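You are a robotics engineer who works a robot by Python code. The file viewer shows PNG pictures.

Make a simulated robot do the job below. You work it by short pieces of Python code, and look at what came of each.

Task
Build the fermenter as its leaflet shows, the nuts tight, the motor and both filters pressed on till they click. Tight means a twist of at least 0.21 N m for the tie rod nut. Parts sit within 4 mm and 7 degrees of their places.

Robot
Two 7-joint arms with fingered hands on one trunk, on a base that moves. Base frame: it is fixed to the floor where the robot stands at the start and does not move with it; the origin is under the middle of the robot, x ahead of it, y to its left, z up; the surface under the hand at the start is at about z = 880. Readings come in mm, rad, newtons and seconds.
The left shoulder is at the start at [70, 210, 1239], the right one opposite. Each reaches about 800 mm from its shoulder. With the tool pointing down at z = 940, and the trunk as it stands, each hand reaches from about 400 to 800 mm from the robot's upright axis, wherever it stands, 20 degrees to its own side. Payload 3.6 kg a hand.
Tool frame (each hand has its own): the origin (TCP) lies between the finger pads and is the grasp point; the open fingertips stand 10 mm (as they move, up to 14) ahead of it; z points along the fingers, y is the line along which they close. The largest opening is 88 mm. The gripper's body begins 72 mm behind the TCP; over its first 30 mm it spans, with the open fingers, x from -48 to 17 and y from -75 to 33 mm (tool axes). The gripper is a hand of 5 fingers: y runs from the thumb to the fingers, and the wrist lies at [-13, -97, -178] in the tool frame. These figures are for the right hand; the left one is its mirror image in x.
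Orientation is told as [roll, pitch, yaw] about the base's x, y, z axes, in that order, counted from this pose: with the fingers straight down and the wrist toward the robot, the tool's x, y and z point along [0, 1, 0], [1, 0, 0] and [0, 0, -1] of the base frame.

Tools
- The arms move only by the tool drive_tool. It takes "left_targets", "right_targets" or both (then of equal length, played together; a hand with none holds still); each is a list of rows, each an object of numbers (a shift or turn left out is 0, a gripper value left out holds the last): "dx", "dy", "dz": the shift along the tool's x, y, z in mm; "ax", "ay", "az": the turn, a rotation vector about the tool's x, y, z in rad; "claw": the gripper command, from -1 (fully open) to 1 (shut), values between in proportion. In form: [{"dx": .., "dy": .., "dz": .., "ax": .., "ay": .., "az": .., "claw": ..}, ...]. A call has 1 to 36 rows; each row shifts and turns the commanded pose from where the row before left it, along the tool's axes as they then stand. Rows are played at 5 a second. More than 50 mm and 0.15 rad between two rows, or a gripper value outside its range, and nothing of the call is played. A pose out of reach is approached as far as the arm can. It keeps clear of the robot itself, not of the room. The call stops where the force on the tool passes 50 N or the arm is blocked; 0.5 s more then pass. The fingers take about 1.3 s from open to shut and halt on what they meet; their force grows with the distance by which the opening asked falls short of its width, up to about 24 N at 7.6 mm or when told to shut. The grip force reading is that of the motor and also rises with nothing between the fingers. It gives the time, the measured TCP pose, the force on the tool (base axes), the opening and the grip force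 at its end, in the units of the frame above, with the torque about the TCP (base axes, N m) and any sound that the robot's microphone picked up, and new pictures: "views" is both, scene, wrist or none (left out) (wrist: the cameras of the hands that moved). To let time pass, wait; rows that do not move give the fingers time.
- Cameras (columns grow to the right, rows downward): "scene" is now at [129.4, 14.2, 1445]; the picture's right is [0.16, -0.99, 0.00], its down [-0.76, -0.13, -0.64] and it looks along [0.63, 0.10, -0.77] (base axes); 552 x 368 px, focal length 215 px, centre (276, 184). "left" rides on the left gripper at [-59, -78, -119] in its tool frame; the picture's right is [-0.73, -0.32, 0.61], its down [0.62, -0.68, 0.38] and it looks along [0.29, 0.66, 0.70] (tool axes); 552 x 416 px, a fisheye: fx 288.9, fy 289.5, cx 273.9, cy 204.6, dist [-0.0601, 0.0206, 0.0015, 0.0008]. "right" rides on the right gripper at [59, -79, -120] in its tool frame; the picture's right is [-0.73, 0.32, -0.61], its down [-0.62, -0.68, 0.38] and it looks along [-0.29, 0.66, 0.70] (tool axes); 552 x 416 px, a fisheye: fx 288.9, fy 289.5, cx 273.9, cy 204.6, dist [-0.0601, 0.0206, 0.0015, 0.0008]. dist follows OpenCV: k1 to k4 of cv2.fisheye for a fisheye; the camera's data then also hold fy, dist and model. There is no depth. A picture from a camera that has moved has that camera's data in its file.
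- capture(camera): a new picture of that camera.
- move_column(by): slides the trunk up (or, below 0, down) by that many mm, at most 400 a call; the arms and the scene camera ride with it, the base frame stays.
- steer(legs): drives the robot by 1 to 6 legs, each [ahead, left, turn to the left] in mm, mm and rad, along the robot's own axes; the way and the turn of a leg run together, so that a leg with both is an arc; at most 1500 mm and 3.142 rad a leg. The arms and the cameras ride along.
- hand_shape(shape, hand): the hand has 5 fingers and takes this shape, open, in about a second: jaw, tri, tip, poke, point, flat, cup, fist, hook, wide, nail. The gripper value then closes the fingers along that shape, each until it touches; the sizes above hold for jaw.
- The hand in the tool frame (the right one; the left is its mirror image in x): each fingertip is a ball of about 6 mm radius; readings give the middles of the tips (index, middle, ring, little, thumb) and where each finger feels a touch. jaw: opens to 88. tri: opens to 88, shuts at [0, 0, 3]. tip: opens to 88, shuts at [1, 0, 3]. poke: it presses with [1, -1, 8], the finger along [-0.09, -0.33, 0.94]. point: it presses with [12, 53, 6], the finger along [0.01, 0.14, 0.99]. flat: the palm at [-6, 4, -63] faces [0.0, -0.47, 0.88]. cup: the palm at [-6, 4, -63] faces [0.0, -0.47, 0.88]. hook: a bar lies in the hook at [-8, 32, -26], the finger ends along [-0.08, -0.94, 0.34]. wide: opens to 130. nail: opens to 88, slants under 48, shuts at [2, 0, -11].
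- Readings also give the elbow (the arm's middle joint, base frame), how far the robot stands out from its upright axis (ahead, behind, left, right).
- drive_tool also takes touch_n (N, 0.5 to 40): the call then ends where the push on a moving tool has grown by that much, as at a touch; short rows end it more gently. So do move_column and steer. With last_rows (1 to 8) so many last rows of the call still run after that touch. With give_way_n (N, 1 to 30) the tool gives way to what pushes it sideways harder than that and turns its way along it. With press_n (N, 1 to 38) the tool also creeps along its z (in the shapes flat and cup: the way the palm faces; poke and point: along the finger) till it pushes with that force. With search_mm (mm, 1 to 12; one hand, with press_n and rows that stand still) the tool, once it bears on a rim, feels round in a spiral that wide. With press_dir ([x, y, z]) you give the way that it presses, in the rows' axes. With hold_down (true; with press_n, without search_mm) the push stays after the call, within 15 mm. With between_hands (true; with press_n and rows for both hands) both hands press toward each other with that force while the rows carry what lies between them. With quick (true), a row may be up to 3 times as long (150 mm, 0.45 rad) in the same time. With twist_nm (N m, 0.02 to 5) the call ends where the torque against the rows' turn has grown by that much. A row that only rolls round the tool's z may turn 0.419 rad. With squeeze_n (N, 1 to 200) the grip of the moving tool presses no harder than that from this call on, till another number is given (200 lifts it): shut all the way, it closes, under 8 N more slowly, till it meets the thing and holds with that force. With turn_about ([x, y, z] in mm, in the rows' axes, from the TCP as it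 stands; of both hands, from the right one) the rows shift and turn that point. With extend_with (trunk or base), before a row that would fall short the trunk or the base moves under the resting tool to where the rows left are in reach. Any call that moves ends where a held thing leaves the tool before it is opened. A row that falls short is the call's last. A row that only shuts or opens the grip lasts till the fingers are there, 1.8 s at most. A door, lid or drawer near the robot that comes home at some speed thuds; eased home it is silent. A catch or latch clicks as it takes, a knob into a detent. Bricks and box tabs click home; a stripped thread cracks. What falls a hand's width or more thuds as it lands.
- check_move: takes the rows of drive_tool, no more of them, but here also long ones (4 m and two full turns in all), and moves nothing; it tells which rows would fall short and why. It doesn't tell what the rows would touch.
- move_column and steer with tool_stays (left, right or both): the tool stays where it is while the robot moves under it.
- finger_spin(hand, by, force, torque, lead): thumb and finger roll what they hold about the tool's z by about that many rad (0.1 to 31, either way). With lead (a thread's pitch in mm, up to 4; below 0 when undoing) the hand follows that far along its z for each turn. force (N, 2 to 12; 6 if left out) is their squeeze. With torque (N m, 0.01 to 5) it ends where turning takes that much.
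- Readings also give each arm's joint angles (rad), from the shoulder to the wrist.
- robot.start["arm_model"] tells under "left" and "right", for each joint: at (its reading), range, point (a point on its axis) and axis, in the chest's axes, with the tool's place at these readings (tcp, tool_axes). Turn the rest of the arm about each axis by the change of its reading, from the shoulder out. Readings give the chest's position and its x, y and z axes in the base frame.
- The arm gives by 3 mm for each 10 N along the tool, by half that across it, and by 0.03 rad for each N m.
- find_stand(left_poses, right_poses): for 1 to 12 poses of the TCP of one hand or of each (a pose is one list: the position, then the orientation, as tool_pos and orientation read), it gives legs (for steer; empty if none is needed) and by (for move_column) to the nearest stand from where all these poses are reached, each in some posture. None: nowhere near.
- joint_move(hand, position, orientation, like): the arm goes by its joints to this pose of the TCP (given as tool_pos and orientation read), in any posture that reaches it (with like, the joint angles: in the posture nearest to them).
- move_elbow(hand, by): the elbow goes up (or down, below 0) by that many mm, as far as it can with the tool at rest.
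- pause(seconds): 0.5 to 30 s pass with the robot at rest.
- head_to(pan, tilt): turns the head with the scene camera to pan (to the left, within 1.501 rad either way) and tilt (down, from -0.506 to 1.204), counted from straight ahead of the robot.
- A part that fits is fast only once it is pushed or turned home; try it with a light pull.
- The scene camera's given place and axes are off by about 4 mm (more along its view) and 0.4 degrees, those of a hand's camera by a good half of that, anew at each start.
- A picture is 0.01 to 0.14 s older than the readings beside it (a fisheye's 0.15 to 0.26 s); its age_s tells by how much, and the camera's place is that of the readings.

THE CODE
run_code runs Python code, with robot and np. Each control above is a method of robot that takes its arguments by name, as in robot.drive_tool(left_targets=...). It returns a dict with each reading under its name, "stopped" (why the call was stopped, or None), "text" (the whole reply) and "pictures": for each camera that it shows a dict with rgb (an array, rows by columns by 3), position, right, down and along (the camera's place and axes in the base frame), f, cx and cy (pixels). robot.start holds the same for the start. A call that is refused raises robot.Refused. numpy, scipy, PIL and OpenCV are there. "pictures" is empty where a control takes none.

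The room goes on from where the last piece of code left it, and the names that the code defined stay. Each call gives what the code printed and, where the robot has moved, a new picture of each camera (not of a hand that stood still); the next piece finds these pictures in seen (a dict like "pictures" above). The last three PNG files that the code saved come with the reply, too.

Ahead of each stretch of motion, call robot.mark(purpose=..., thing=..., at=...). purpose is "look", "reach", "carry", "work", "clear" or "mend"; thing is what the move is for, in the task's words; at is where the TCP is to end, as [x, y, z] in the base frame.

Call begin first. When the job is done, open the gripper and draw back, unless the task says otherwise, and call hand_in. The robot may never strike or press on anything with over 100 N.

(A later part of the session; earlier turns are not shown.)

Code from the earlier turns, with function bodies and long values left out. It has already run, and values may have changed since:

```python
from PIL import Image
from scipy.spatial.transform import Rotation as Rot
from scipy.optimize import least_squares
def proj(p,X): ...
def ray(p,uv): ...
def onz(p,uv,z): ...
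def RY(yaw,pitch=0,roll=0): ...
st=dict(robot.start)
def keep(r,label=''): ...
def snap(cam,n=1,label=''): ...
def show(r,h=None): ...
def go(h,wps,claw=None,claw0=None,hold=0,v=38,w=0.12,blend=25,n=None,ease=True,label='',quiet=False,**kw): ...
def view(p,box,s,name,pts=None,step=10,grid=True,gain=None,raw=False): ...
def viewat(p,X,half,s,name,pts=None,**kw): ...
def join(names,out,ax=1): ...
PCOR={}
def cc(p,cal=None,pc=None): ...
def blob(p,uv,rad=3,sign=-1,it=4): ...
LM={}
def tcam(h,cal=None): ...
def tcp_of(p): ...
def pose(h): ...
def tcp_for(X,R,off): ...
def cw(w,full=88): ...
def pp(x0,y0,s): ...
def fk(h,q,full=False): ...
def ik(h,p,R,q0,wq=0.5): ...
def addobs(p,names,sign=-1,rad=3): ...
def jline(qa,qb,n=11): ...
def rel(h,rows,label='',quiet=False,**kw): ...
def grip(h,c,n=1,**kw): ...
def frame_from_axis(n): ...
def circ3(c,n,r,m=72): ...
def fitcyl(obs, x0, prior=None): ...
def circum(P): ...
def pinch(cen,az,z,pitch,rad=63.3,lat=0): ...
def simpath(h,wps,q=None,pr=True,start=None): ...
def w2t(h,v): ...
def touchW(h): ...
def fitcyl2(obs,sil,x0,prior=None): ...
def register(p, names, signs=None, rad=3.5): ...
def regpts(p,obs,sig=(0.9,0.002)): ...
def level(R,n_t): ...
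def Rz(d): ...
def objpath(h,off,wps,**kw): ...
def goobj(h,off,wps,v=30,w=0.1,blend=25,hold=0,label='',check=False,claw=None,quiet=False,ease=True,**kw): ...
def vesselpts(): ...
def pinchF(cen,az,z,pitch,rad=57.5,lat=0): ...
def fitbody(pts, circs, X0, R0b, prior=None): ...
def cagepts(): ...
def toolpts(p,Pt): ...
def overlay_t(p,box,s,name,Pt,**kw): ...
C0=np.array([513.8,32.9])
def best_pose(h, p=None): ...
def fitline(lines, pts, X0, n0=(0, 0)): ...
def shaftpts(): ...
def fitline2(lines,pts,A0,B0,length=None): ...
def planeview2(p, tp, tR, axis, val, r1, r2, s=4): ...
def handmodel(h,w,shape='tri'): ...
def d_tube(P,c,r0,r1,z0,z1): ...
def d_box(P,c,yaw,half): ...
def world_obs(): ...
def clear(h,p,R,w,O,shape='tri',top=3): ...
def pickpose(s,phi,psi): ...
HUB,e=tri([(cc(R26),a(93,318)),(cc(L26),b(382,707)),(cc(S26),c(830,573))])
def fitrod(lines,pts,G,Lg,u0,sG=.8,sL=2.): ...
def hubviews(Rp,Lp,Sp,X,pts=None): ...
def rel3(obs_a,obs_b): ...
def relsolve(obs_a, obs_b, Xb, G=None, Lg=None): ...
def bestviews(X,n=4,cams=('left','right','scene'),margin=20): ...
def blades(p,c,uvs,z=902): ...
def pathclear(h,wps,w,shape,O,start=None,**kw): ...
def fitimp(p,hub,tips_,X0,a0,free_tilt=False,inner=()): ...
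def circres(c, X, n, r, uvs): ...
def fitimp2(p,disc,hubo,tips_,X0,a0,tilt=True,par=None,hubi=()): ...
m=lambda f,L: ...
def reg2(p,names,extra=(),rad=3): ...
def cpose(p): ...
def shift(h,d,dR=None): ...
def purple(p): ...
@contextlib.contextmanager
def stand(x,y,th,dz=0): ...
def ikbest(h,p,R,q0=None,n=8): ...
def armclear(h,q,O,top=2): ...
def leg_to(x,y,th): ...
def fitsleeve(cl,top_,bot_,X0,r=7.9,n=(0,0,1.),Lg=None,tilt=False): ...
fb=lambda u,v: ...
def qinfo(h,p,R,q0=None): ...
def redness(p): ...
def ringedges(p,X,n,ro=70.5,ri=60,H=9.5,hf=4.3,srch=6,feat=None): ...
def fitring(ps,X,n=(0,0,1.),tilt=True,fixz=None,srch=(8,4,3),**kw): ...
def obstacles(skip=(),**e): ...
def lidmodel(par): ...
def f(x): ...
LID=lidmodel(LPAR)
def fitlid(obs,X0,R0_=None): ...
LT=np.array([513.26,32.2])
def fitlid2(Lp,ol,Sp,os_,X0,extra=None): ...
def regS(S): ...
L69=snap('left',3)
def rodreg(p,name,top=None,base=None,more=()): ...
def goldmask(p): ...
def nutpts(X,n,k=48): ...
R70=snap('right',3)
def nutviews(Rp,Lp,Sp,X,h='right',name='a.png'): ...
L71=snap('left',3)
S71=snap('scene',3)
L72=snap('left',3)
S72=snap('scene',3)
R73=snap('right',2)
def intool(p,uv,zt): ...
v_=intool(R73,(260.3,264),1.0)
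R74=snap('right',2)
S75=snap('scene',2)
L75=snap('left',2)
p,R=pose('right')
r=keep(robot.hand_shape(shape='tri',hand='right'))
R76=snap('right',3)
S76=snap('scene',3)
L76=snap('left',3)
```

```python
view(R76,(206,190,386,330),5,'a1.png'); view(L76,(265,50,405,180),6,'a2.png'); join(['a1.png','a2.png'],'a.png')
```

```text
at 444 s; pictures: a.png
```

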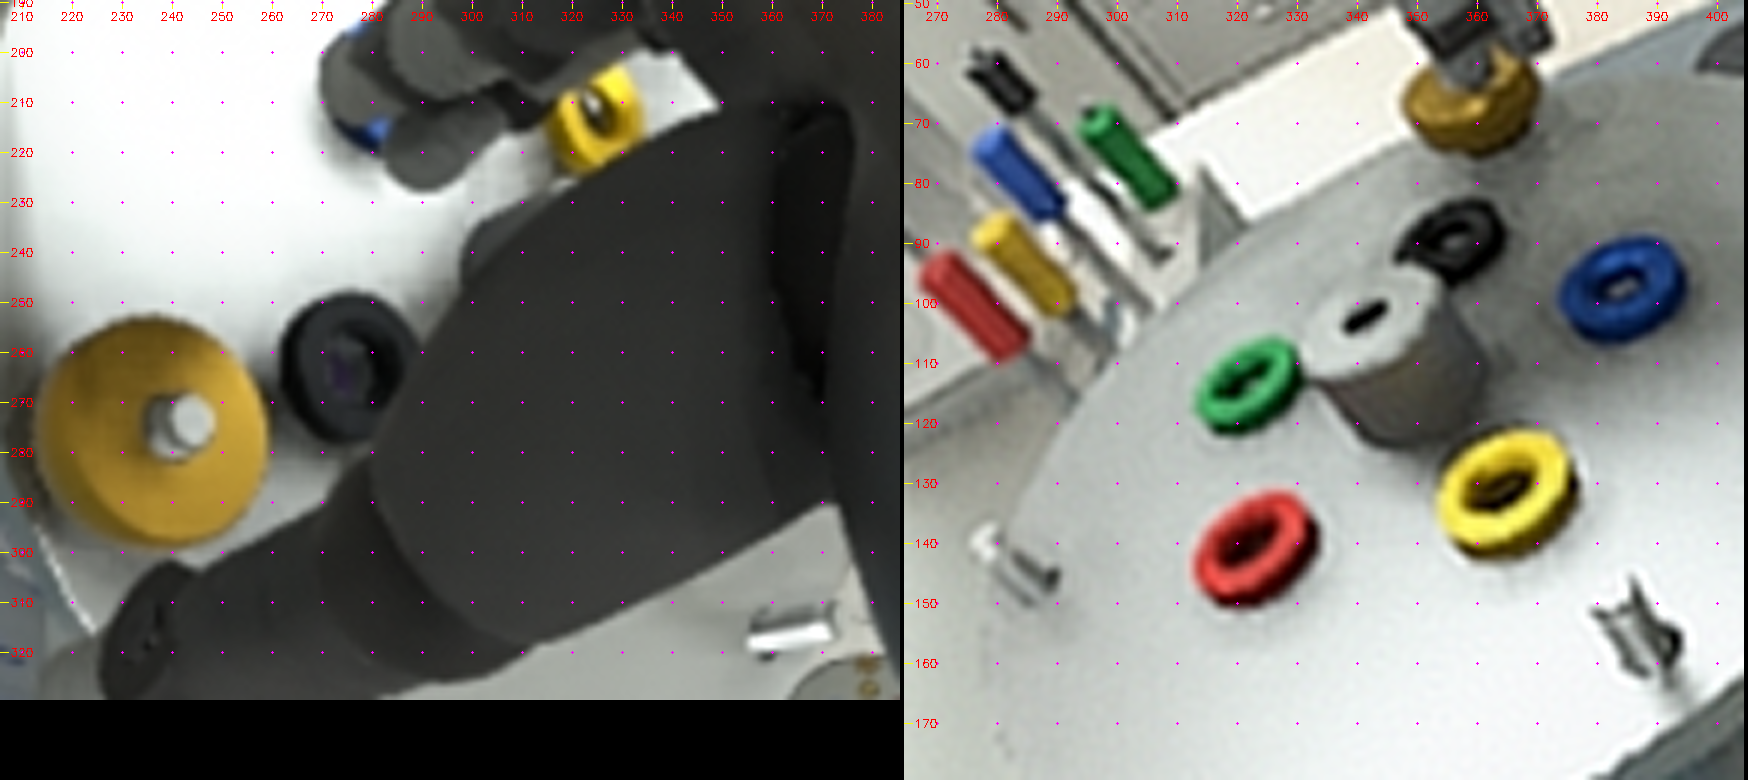

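```python
def fitall(obs,X0,a0=3.2,static={},tilt=True,rods=None):
    # obs: [(pic,{feature:uv})]; features of the lid; 'rod k' = rod tips (upright frame)
    n=len(obs)
    def f(x):
        Rb=Rot.from_rotvec([x[3],x[4],0]).as_matrix()@Rz(x[5]); out=[]
        for i,(p_,o_) in enumerate(obs):
            c=cc(p_,None,x[6+6*i:12+6*i]); sg=.25 if p_['cam']=='scene' else .4
            for k,uv in o_.items():
                if k in LID: P=x[:3]+Rb@LID[k]
                elif k.startswith('rod '): P=np.r_[x[:2],1093.6]+Rz(x[5])@LID[k[4:]]
                else: P=LM[k]
                out.append((proj(c,P)[0]-uv)/sg)
            out.append(x[6+6*i:12+6*i]/np.r_[[1.]*3,[.002]*3])
        out.append(x[3:5]*(0.01 if tilt else 1e3)); return np.concatenate(out)
    s=least_squares(f,np.r_[X0,0,0,a0,np.zeros(6*n)],x_scale=[1,1,1,.01,.01,.5]+[1,1,1,.002,.002,.002]*n,loss='soft_l1'); x=s.x
    for i,(p_,o_) in enumerate(obs): PCOR[p_['id']]=x[6+6*i:12+6*i]
    Rb=Rot.from_rotvec([x[3],x[4],0]).as_matrix()@Rz(x[5])
    print('lid',x[:3].round(1),'normal',np.degrees(Rb[:2,2]).round(2),'ang',x[5].round(2),'rms',s.fun.std().round(2),'z at holes',[(k,round((x[:3]+Rb@LID[k])[2],1)) for k in('far','left','right')]); return x[:3],Rb
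bl=lambda p_,k,rad=3: blob(p_,proj(cc(p_),LM[k])[0],rad)
oL={'hub':(341.3,102.2),'green':(321.4,113),'red':(322.5,140.2),'yellow':(364,130.7),'blue':(383.8,96.8),'black':(355.5,89.2),'rod far':(278,139.3),'rod left':(382.7,149.7),'white':bl(L76,'white')}
oS={'hub':(295.4,176.6),'red':(285.7,169.5),'yellow':(278.3,182.7),'blue':(294.2,193.8),'rod right':(328.4,188.8),'rod far':(295.6,153.5),'nut2':bl(S76,'nut2',2.2),'nut3':bl(S76,'nut3',2.2)}
oR={'rod right':(244,273.8),'black':(277.5,262),'rod far':(372,313.5),'white':bl(R76,'white'),'orange':bl(R76,'orange')}
Xl,Rb=fitall([(L76,oL),(S76,oS),(R76,oR)],[513,28,1075])
view(L69,(265,50,405,180),6,'a1.png'); view(R70,(196,110,356,330),4,'a2.png'); join(['a1.png','a2.png'],'a.png')
```

```text
lid [ 513.3   29.6 1076.9] normal [-0.42 -3.53] ang 5.92 rms 1.03 z at holes [('far', np.float64(1078.1)), ('left', np.float64(1081.2)), ('right', np.float64(1071.8))]
at 444 s; pictures: a.png
```

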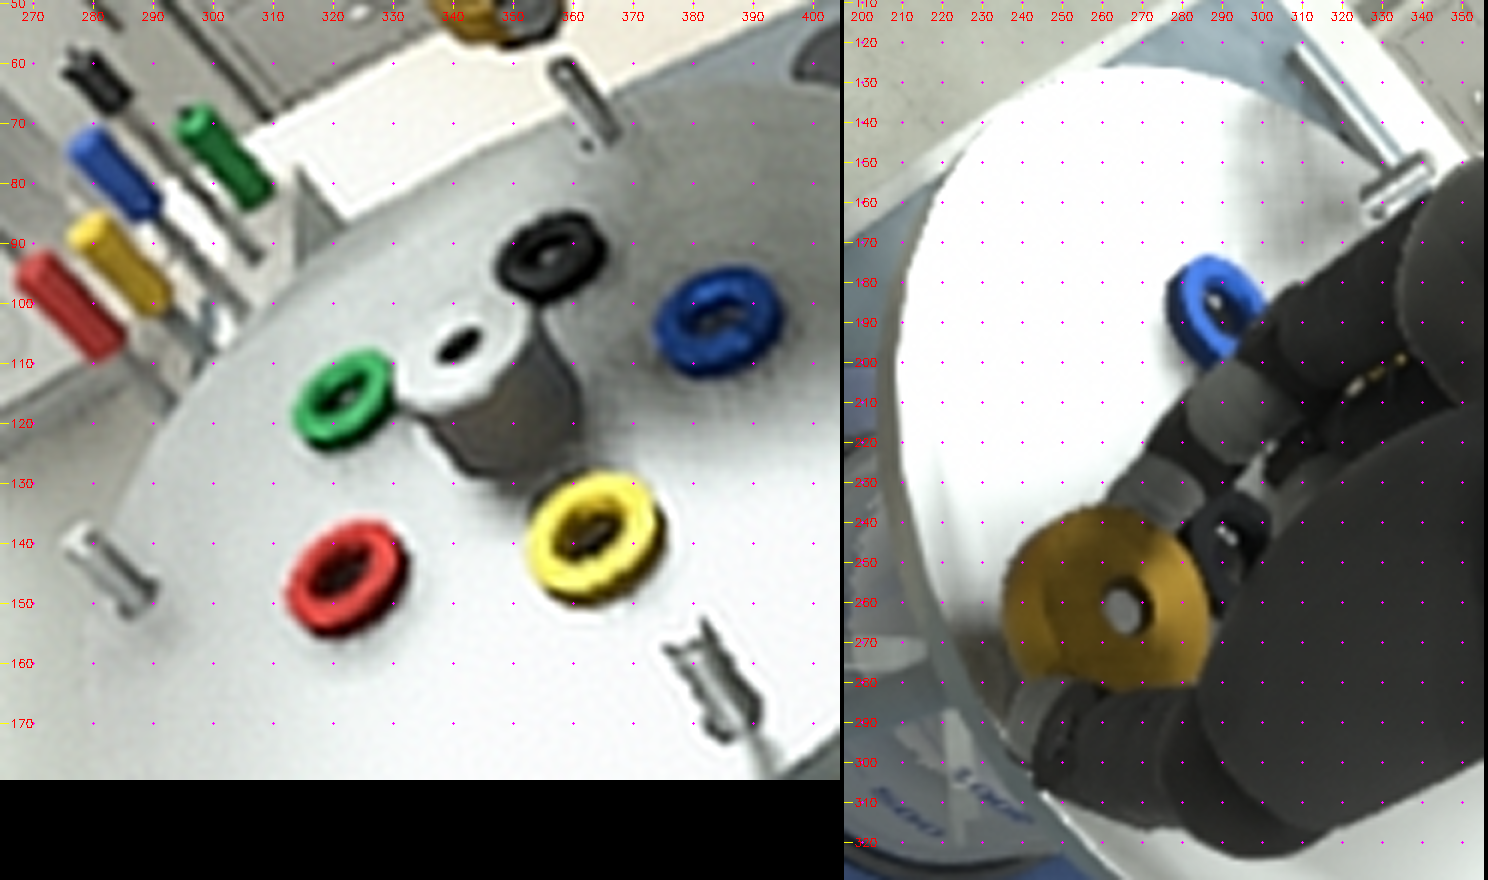

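```python
oL69={'hub':(341,107),'green':(322,115.6),'red':(322.3,145),'yellow':(363.3,138),'blue':(384,102),'black':(356,91.7),'rod far':(278,139.5),'rod left':(378.8,155.3),'rod right':(358.2,60.3),'white':bl(L69,'white')}
oS69={'hub':(293.4,176),'red':(284.8,169.4),'yellow':(276.6,182.3),'blue':(291.7,193.4),'green':(303.7,171.3),'rod far':(295.6,153),'nut2':bl(S71,'nut2',2.2),'nut3':bl(S71,'nut3',2.2),'rod right':(326.4,189)}
_=fitall([(L69,oL69),(S71,oS69)],[513,32,1075])
ns=[]
for i,q_ in enumerate((L71,L72,L76)):
    view(q_,(295,50,405,180),6,f'a{i}.png'); ns.append(f'a{i}.png')
join(ns,'a.png'); ns=[]
for i,q_ in enumerate((S71,S72,S76)):
    view(q_,(250,150,340,230),7,f'a{i}.png'); ns.append(f'a{i}.png')
join(ns,'b.png')
```

```text
lid [ 513.4   32.9 1075. ] normal [ 0.24 -0.56] ang 3.24 rms 0.67 z at holes [('far', np.float64(1074.7)), ('left', np.float64(1075.9)), ('right', np.float64(1074.4))]
at 444 s; pictures: a.png, b.png
```

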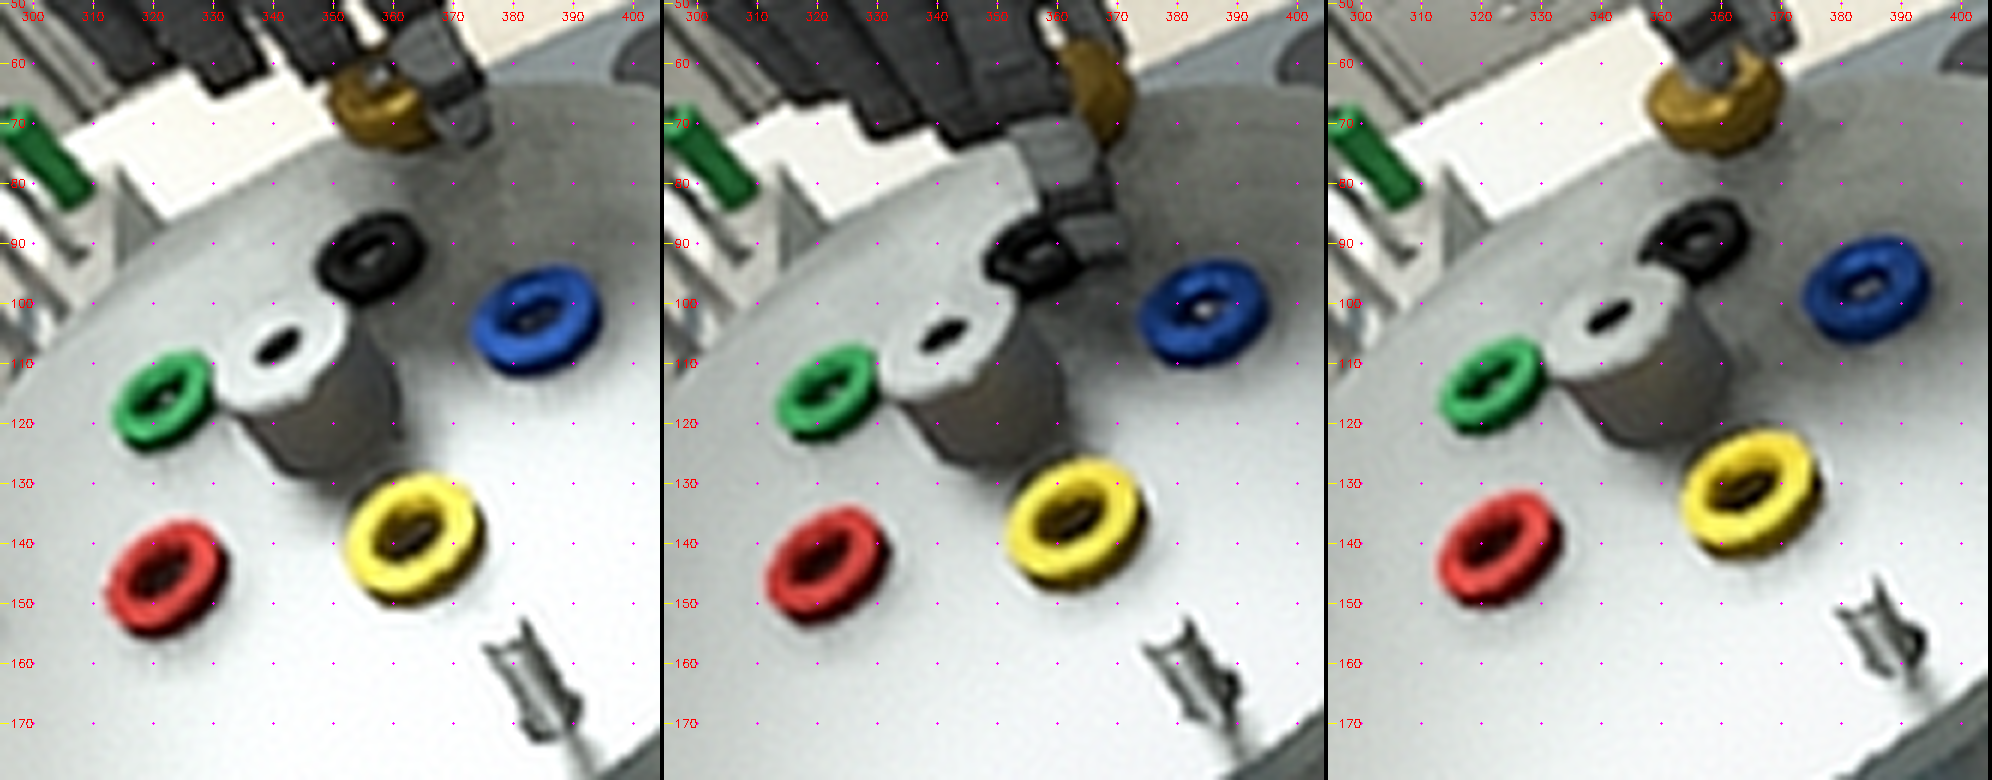

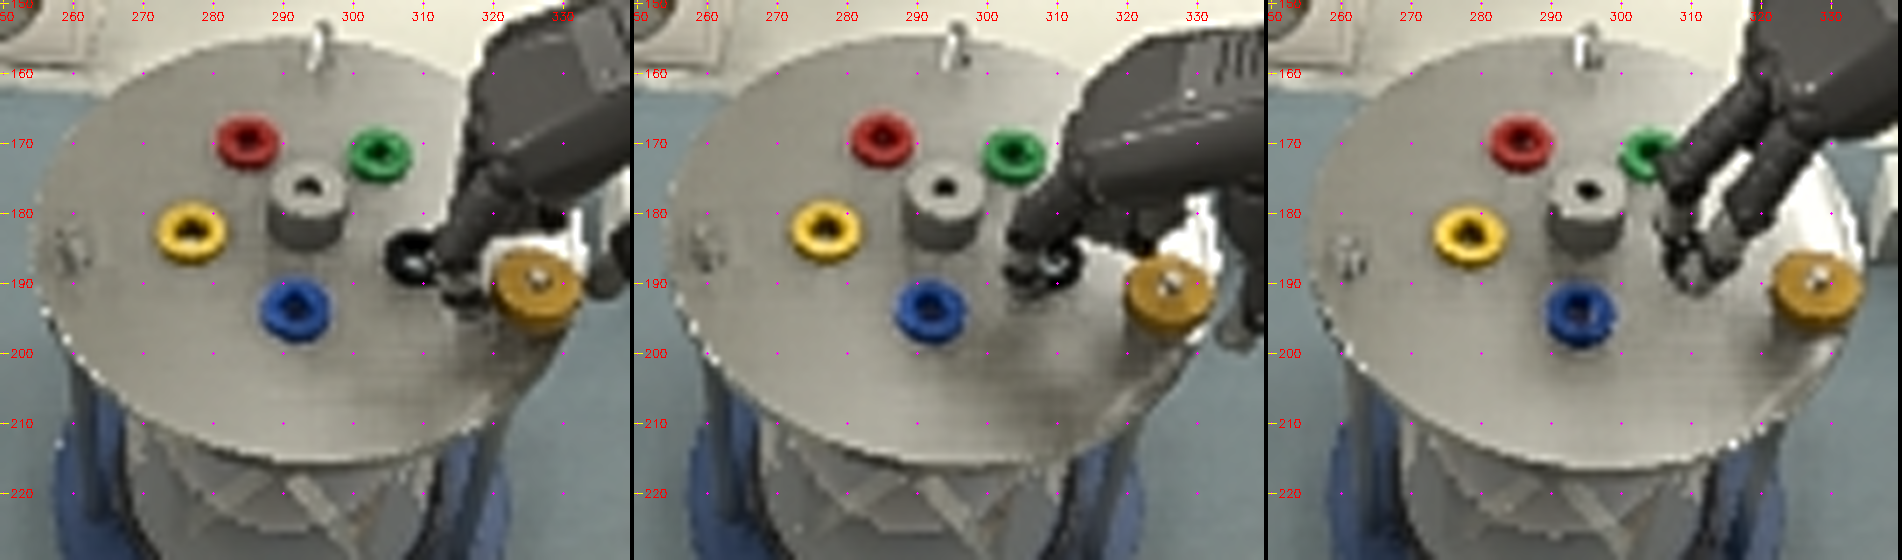

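```python
AX=np.array([513.3,29.6]); AA=5.92
def rodxy(k): return AX+(Rz(AA)@LID[k])[:2]
def setassembly(c,a):
    global AX,AA,C0,LT,HUB
    AX=np.array(c[:2],float); AA=a; C0=AX.copy(); LT=AX.copy(); HUB=np.r_[AX,942]
    for k in('far','left','right'): LM[f'rod {k} top']=np.r_[rodxy(k),1093.6]
setassembly(Xl,5.92)
pr,Rr=cpose(R76); Xr=onz(cc(R76),(244,273.8),1093.6); print(Xr,LM['rod right top'],pr,pose('right')[0])
Rs=RY(88); d=np.r_[Xr[:2],1085.6]-(pr+Rs@np.array([-0.3,0.0,4.2])); print(d)
p,R=pose('right')
robot.mark(purpose='mend',thing='first tie rod nut',at=(p+d).tolist())
r=go('right',[(p+d*[1,1,.45],Rs),(p+d,Rs)],claw=cw(37),v=8,w=.14,blend=2,hold=1); print(r.get('right_touch'))
R77=snap('right',2); view(R77,(206,205,316,315),8,'a.png')
```

```text
[ 493.81  -50.63 1093.6 ] [ 493.4   -50.87 1093.6 ] [ 490.76  -51.57 1117.61] [ 489.7  -51.5 1116.5]
[  2.76   0.95 -27.81]
right pos [491.2, -51.4, 1088.3] ori [-0.2 -0.1 88.3] F [0.0, -0.2, 0.0] T [0.03, 0.01, 0.01] w 37.4 gf 0.1
t 446.1 stopped: None ["right joints allow a turn about the tool's z of: [0.349, -1.396]"]
None
at 446 s; pictures: scene, right, a.png
```

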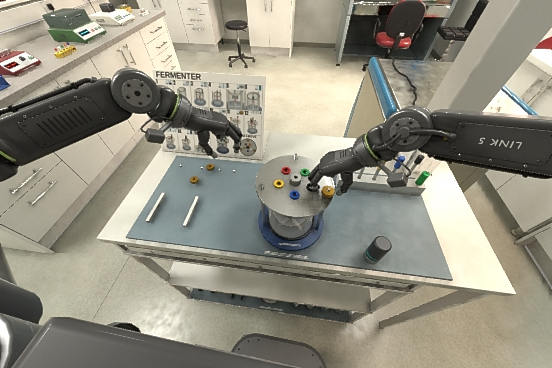

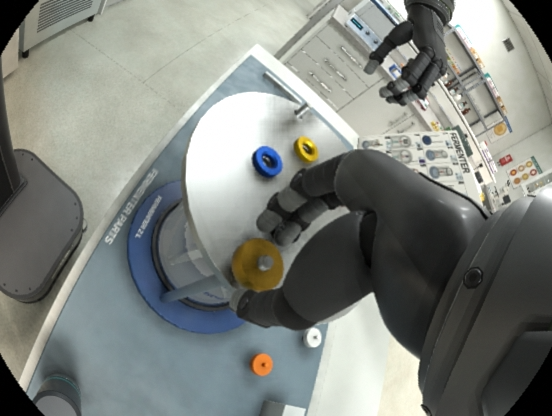

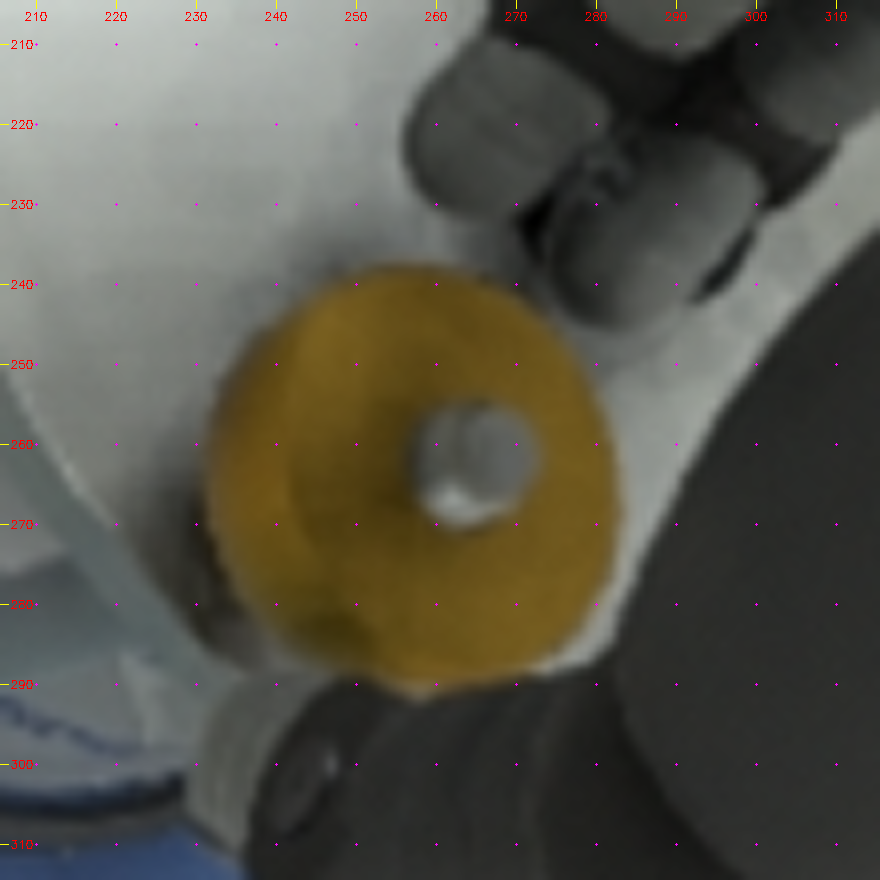

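```python
import inspect
R=snap('right',3); L=snap('left',3); S=snap('scene',3)
X=np.array([493.4,-50.9,1090])
nutviews(R,L,S,X,'right','a.png')
viewat(L,np.array([513,30,1080]),75,6,'b.png')
Image.fromarray(S['rgb']).resize((1104,736),Image.LANCZOS).save('c.png')
print(intool(R,(262.5,263.5),-2), intool(R,(267,261),-5.3), cpose(R)[0])
```

```text
[ 0.98 -2.9  -2.  ] [ 0.79 -2.08 -5.3 ] [ 491.44  -54.06 1089.47]
at 446 s; pictures: a.png, b.png, c.png
```

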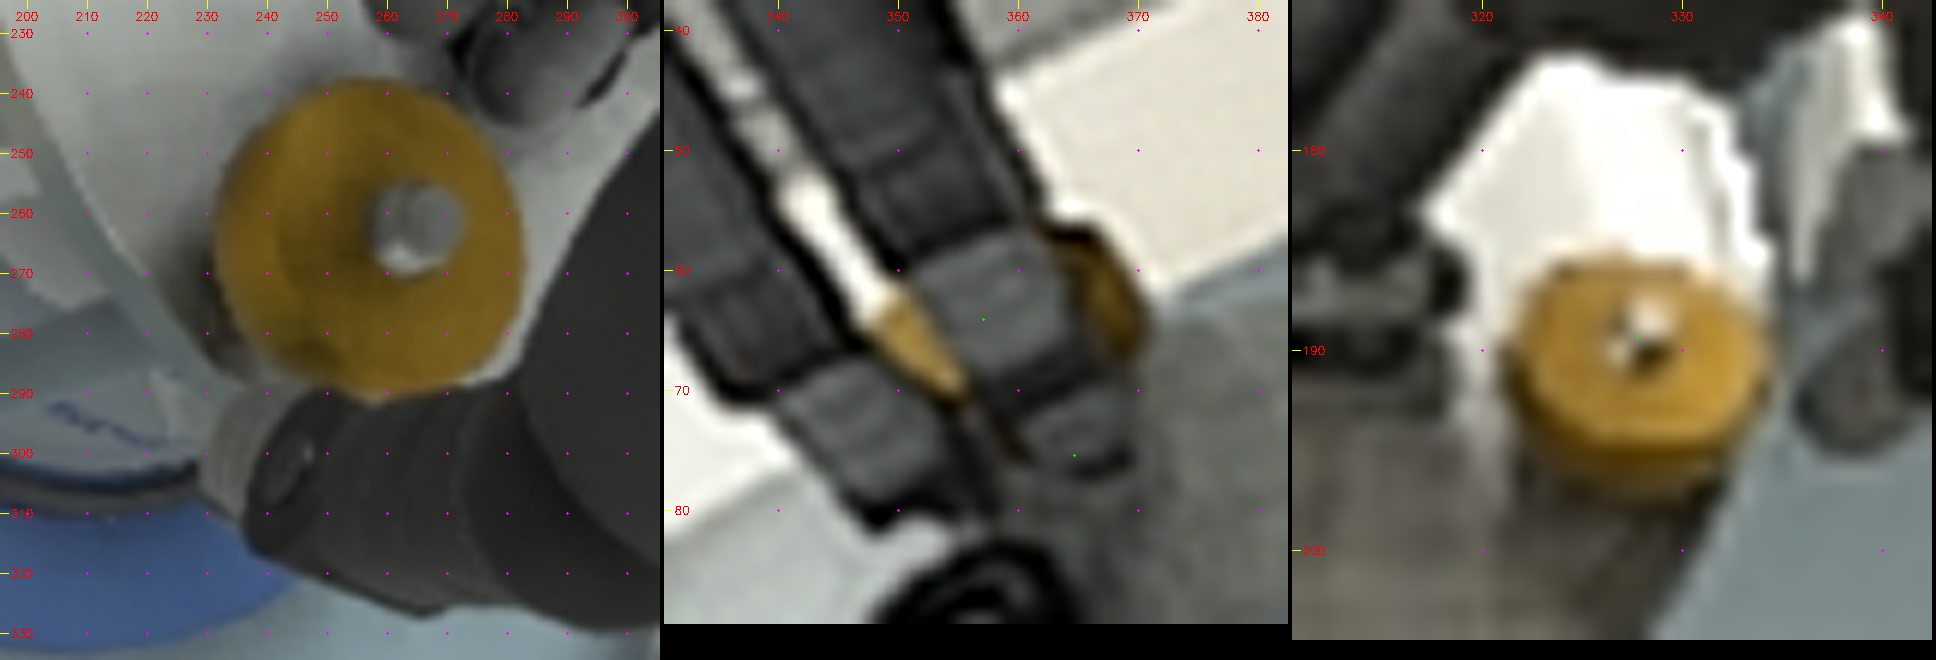

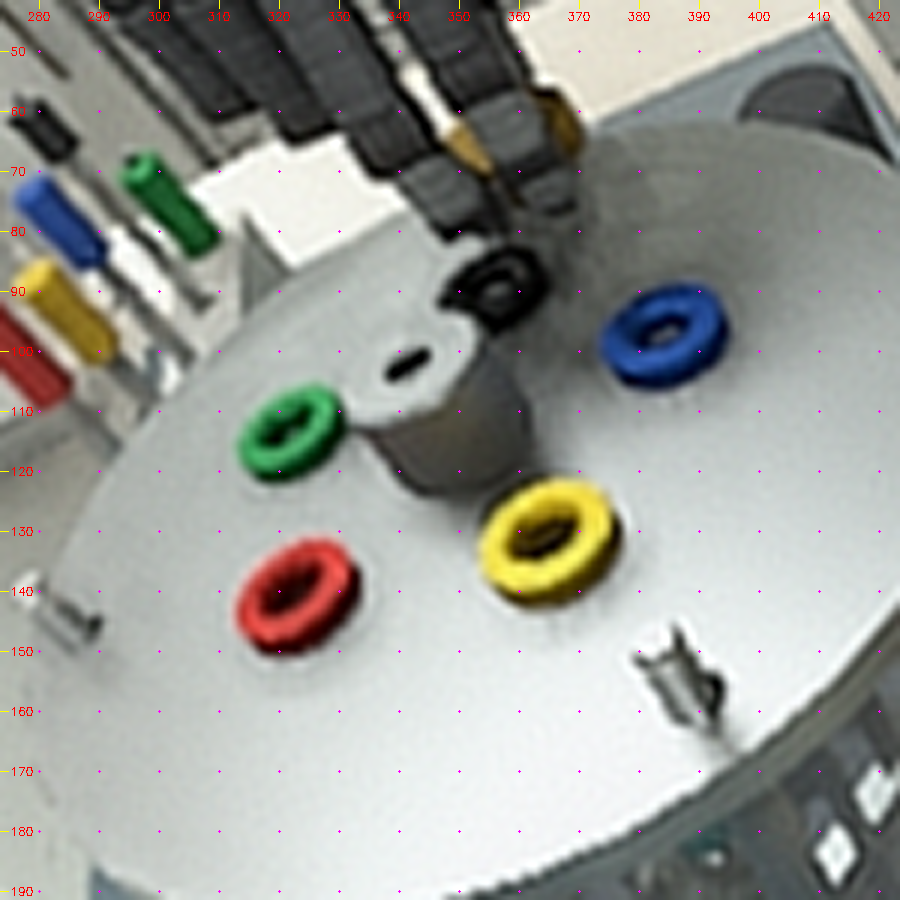

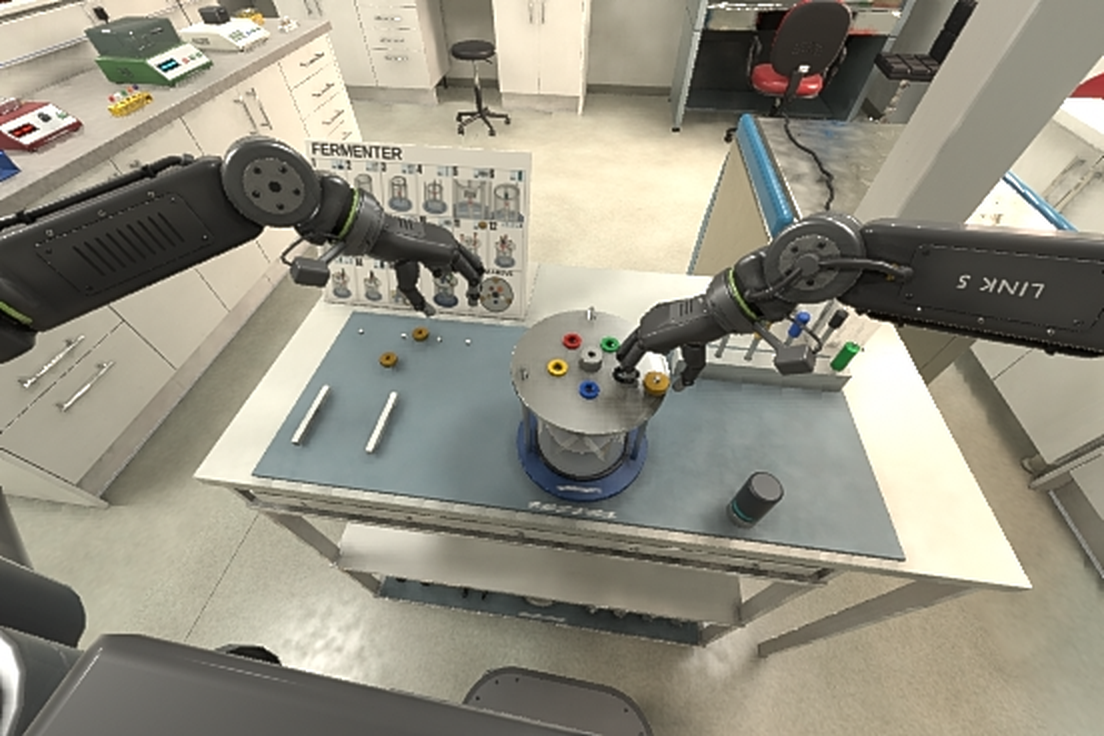

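```python
robot.mark(purpose='mend',thing='tie rod nut',at=[492,-53,1087])
r=rel('right',[dict(dx=0.5,dy=-1.3,dz=1.0,claw=cw(37)),dict(claw=1),dict(),dict()],squeeze_n=16,views='wrist')
print(r['right_fingertips'],r.get('right_touch'),r.get('right_mean force'))
R=snap('right',2); L=snap('left',2); S=snap('scene',2); nutviews(R,L,S,X,'right','a.png')
```

```text
right pos [491.1, -52.2, 1088.0] ori [-0.1  0.1 88.5] F [-1.1, 0.0, 0.1] T [0.01, 0.01, 0.04] w 22.3 gf 15.9
t 448.6 stopped: None ["right joints allow a turn about the tool's z of: [0.349, -1.396]"]
[[7.2, 17.1, 3.0], [-8.5, 17.2, 3.3], [-20.9, -5.0, -53.8], [-31.6, -4.8, -59.0], [0.5, -17.5, 2.7]] [[5.2, 14.0, 3.5], [-7.5, 14.0, 3.1], None, None, [1.2, -13.5, 1.7]] [-0.73, -0.49, -0.1]
at 451 s; pictures: scene, right, a.png
```

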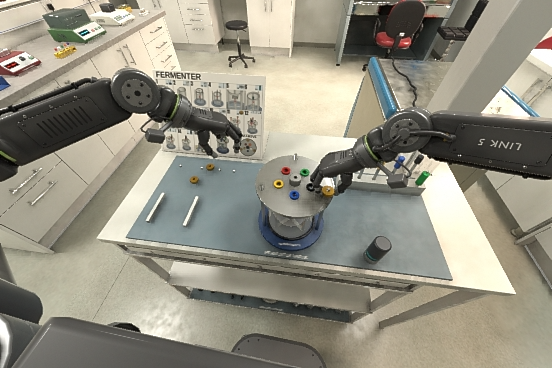

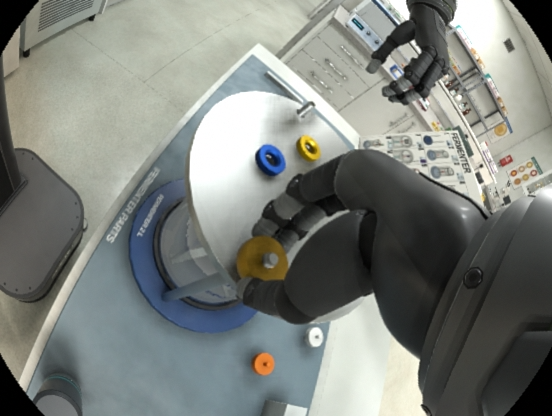

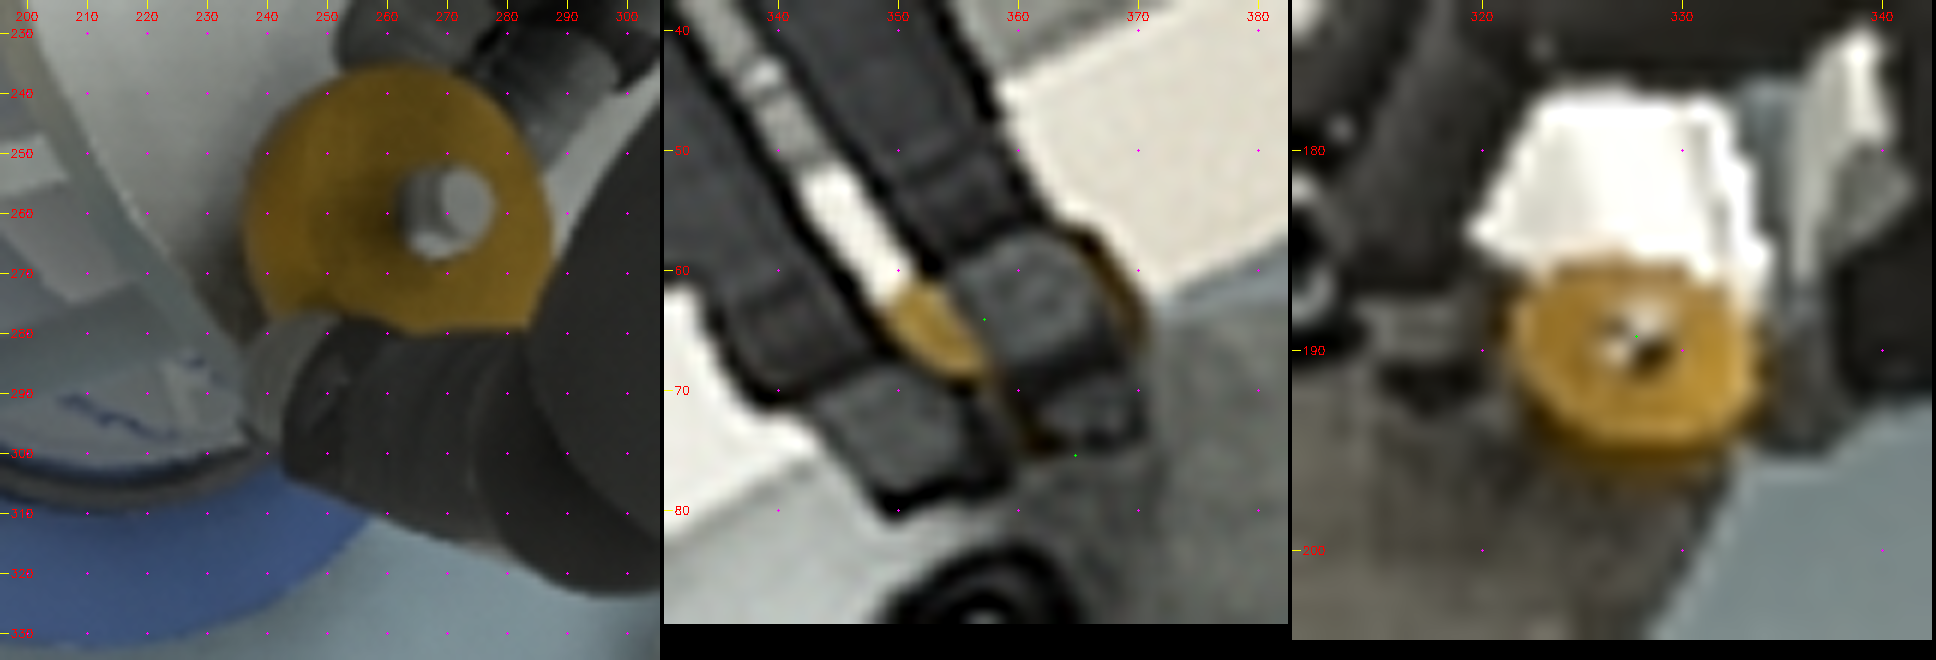

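```python
r=rel('right',[dict(az=-0.1)]*3,views='none',twist_nm=0.45); print(r.get('right_touch'))
r=rel('right',[dict(az=-0.13)]*4,views='none',twist_nm=0.45); print(r.get('right_touch'))
R=snap('right',2); L=snap('left',3); S=snap('scene',2); nutviews(R,L,S,X,'right','a.png'); viewat(L,np.array([513,30,1080]),75,6,'b.png')
```

```text
right pos [492.7, -52.4, 1086.9] ori [ -0.1   0.1 105.3] F [2.9, 0.2, -0.7] T [-0.03, -0.02, -0.08] w 22.2 gf 16.2
t 455.8 stopped: None ["right joints allow a turn about the tool's z of: [0.524, -1.047]"]
[[5.4, 14.3, 3.0], [-5.8, 13.3, 3.1], None, None, [3.9, -14.3, 1.9]]
right pos [492.8, -53.4, 1085.6] ori [ -0.5   0.1 135. ] F [0.7, -1.3, 0.1] T [-0.01, 0.02, -0.09] w 21.3 gf 16.2
t 457.2 stopped: None ["right joints allow a turn about the tool's z of: [1.222, -0.524]"]
[[5.0, 13.8, 2.4], [-5.6, 13.3, 2.3], None, None, [0.0, -15.3, 2.3]]
at 457 s; pictures: scene, right, a.png, b.png
```

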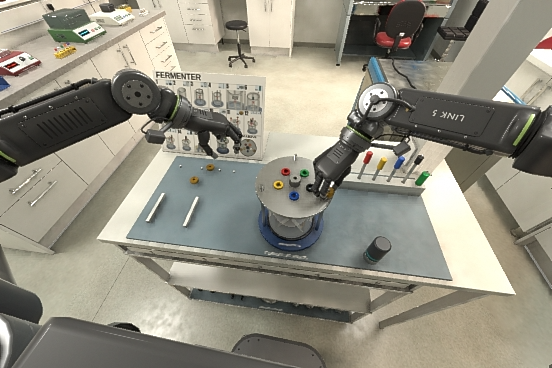

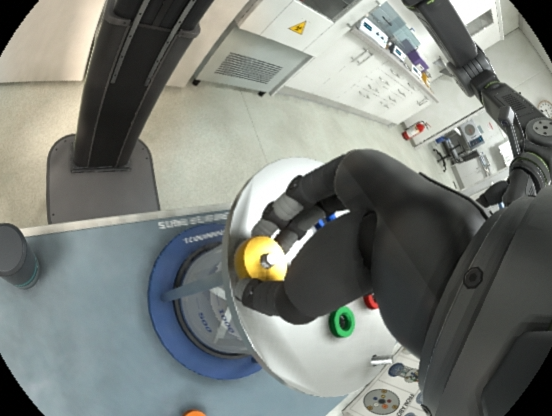

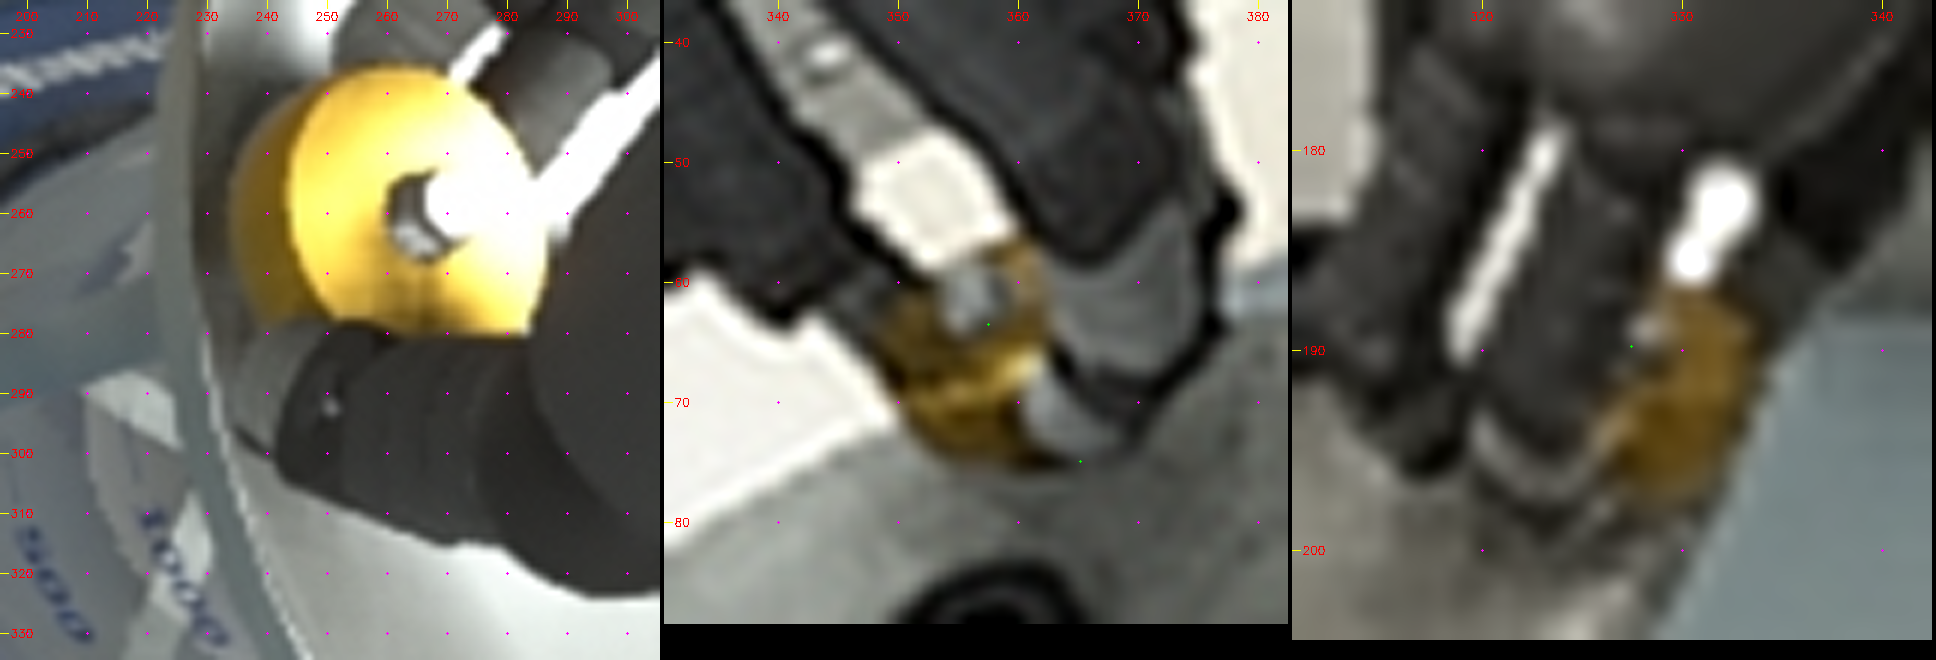

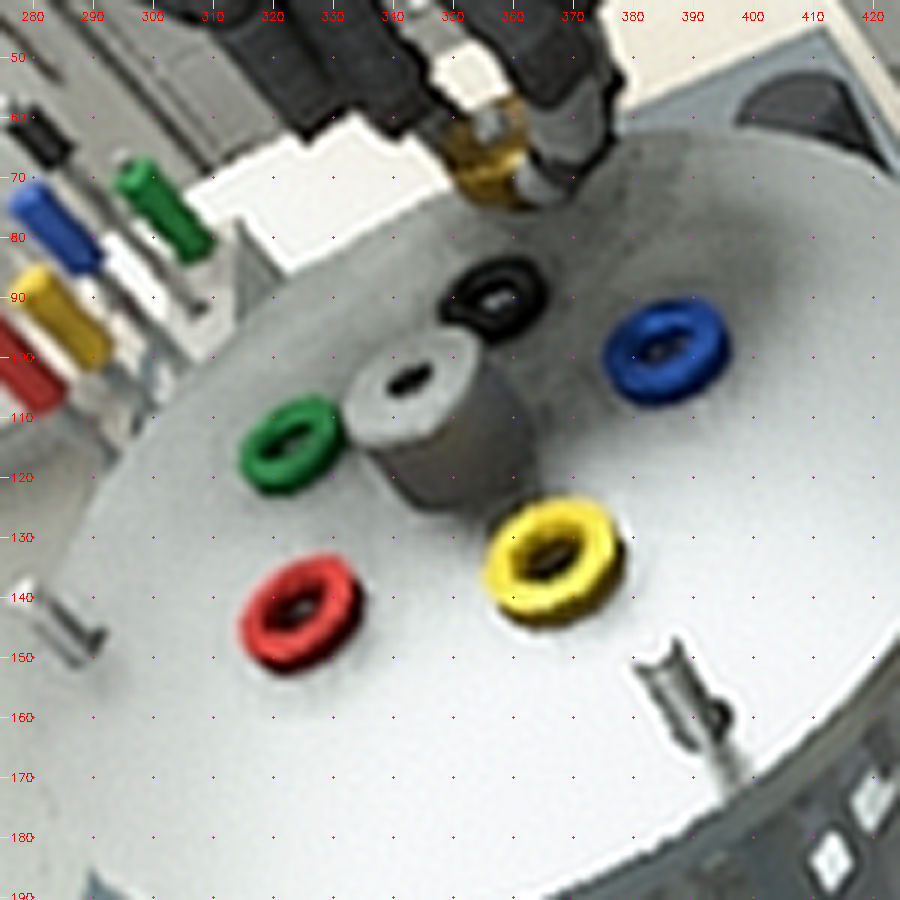

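```python
r=rel('right',[dict(claw=cw(35)),dict(az=0.27),dict(az=0.28),dict(az=0.27),dict(),dict(claw=1)],views='none'); print(r.get('right_touch'))
r=rel('right',[dict(az=-0.164)]*5,views='none',twist_nm=0.45); print(r.get('right_touch'))
R=snap('right',2); L=snap('left',3); S=snap('scene',2); nutviews(R,L,S,X,'right','a.png'); viewat(L,np.array([513,30,1080]),75,6,'b.png')
```

```text
right pos [491.2, -50.8, 1088.1] ori [-0.1  0.  88.6] F [-1.1, 0.2, 0.5] T [0.0, -0.02, 0.0] w 20.8 gf 16.5
t 460.8 stopped: None ["right joints allow a turn about the tool's z of: [0.349, -1.396]"]
[[5.7, 11.9, 3.0], [-6.1, 13.6, 1.9], None, None, [0.2, -15.2, 1.8]]
right pos [491.7, -52.3, 1087.3] ori [ -0.1   0.2 135.1] F [-3.0, -2.5, 1.1] T [0.03, 0.03, -0.07] w 20.2 gf 16.0
t 462.4 stopped: None ["right joints allow a turn about the tool's z of: [1.222, -0.524]"]
[[5.7, 13.2, 3.4], [-7.4, 13.6, 2.9], None, None, [1.7, -14.0, 2.2]]
at 462 s; pictures: scene, a.png, b.png
```

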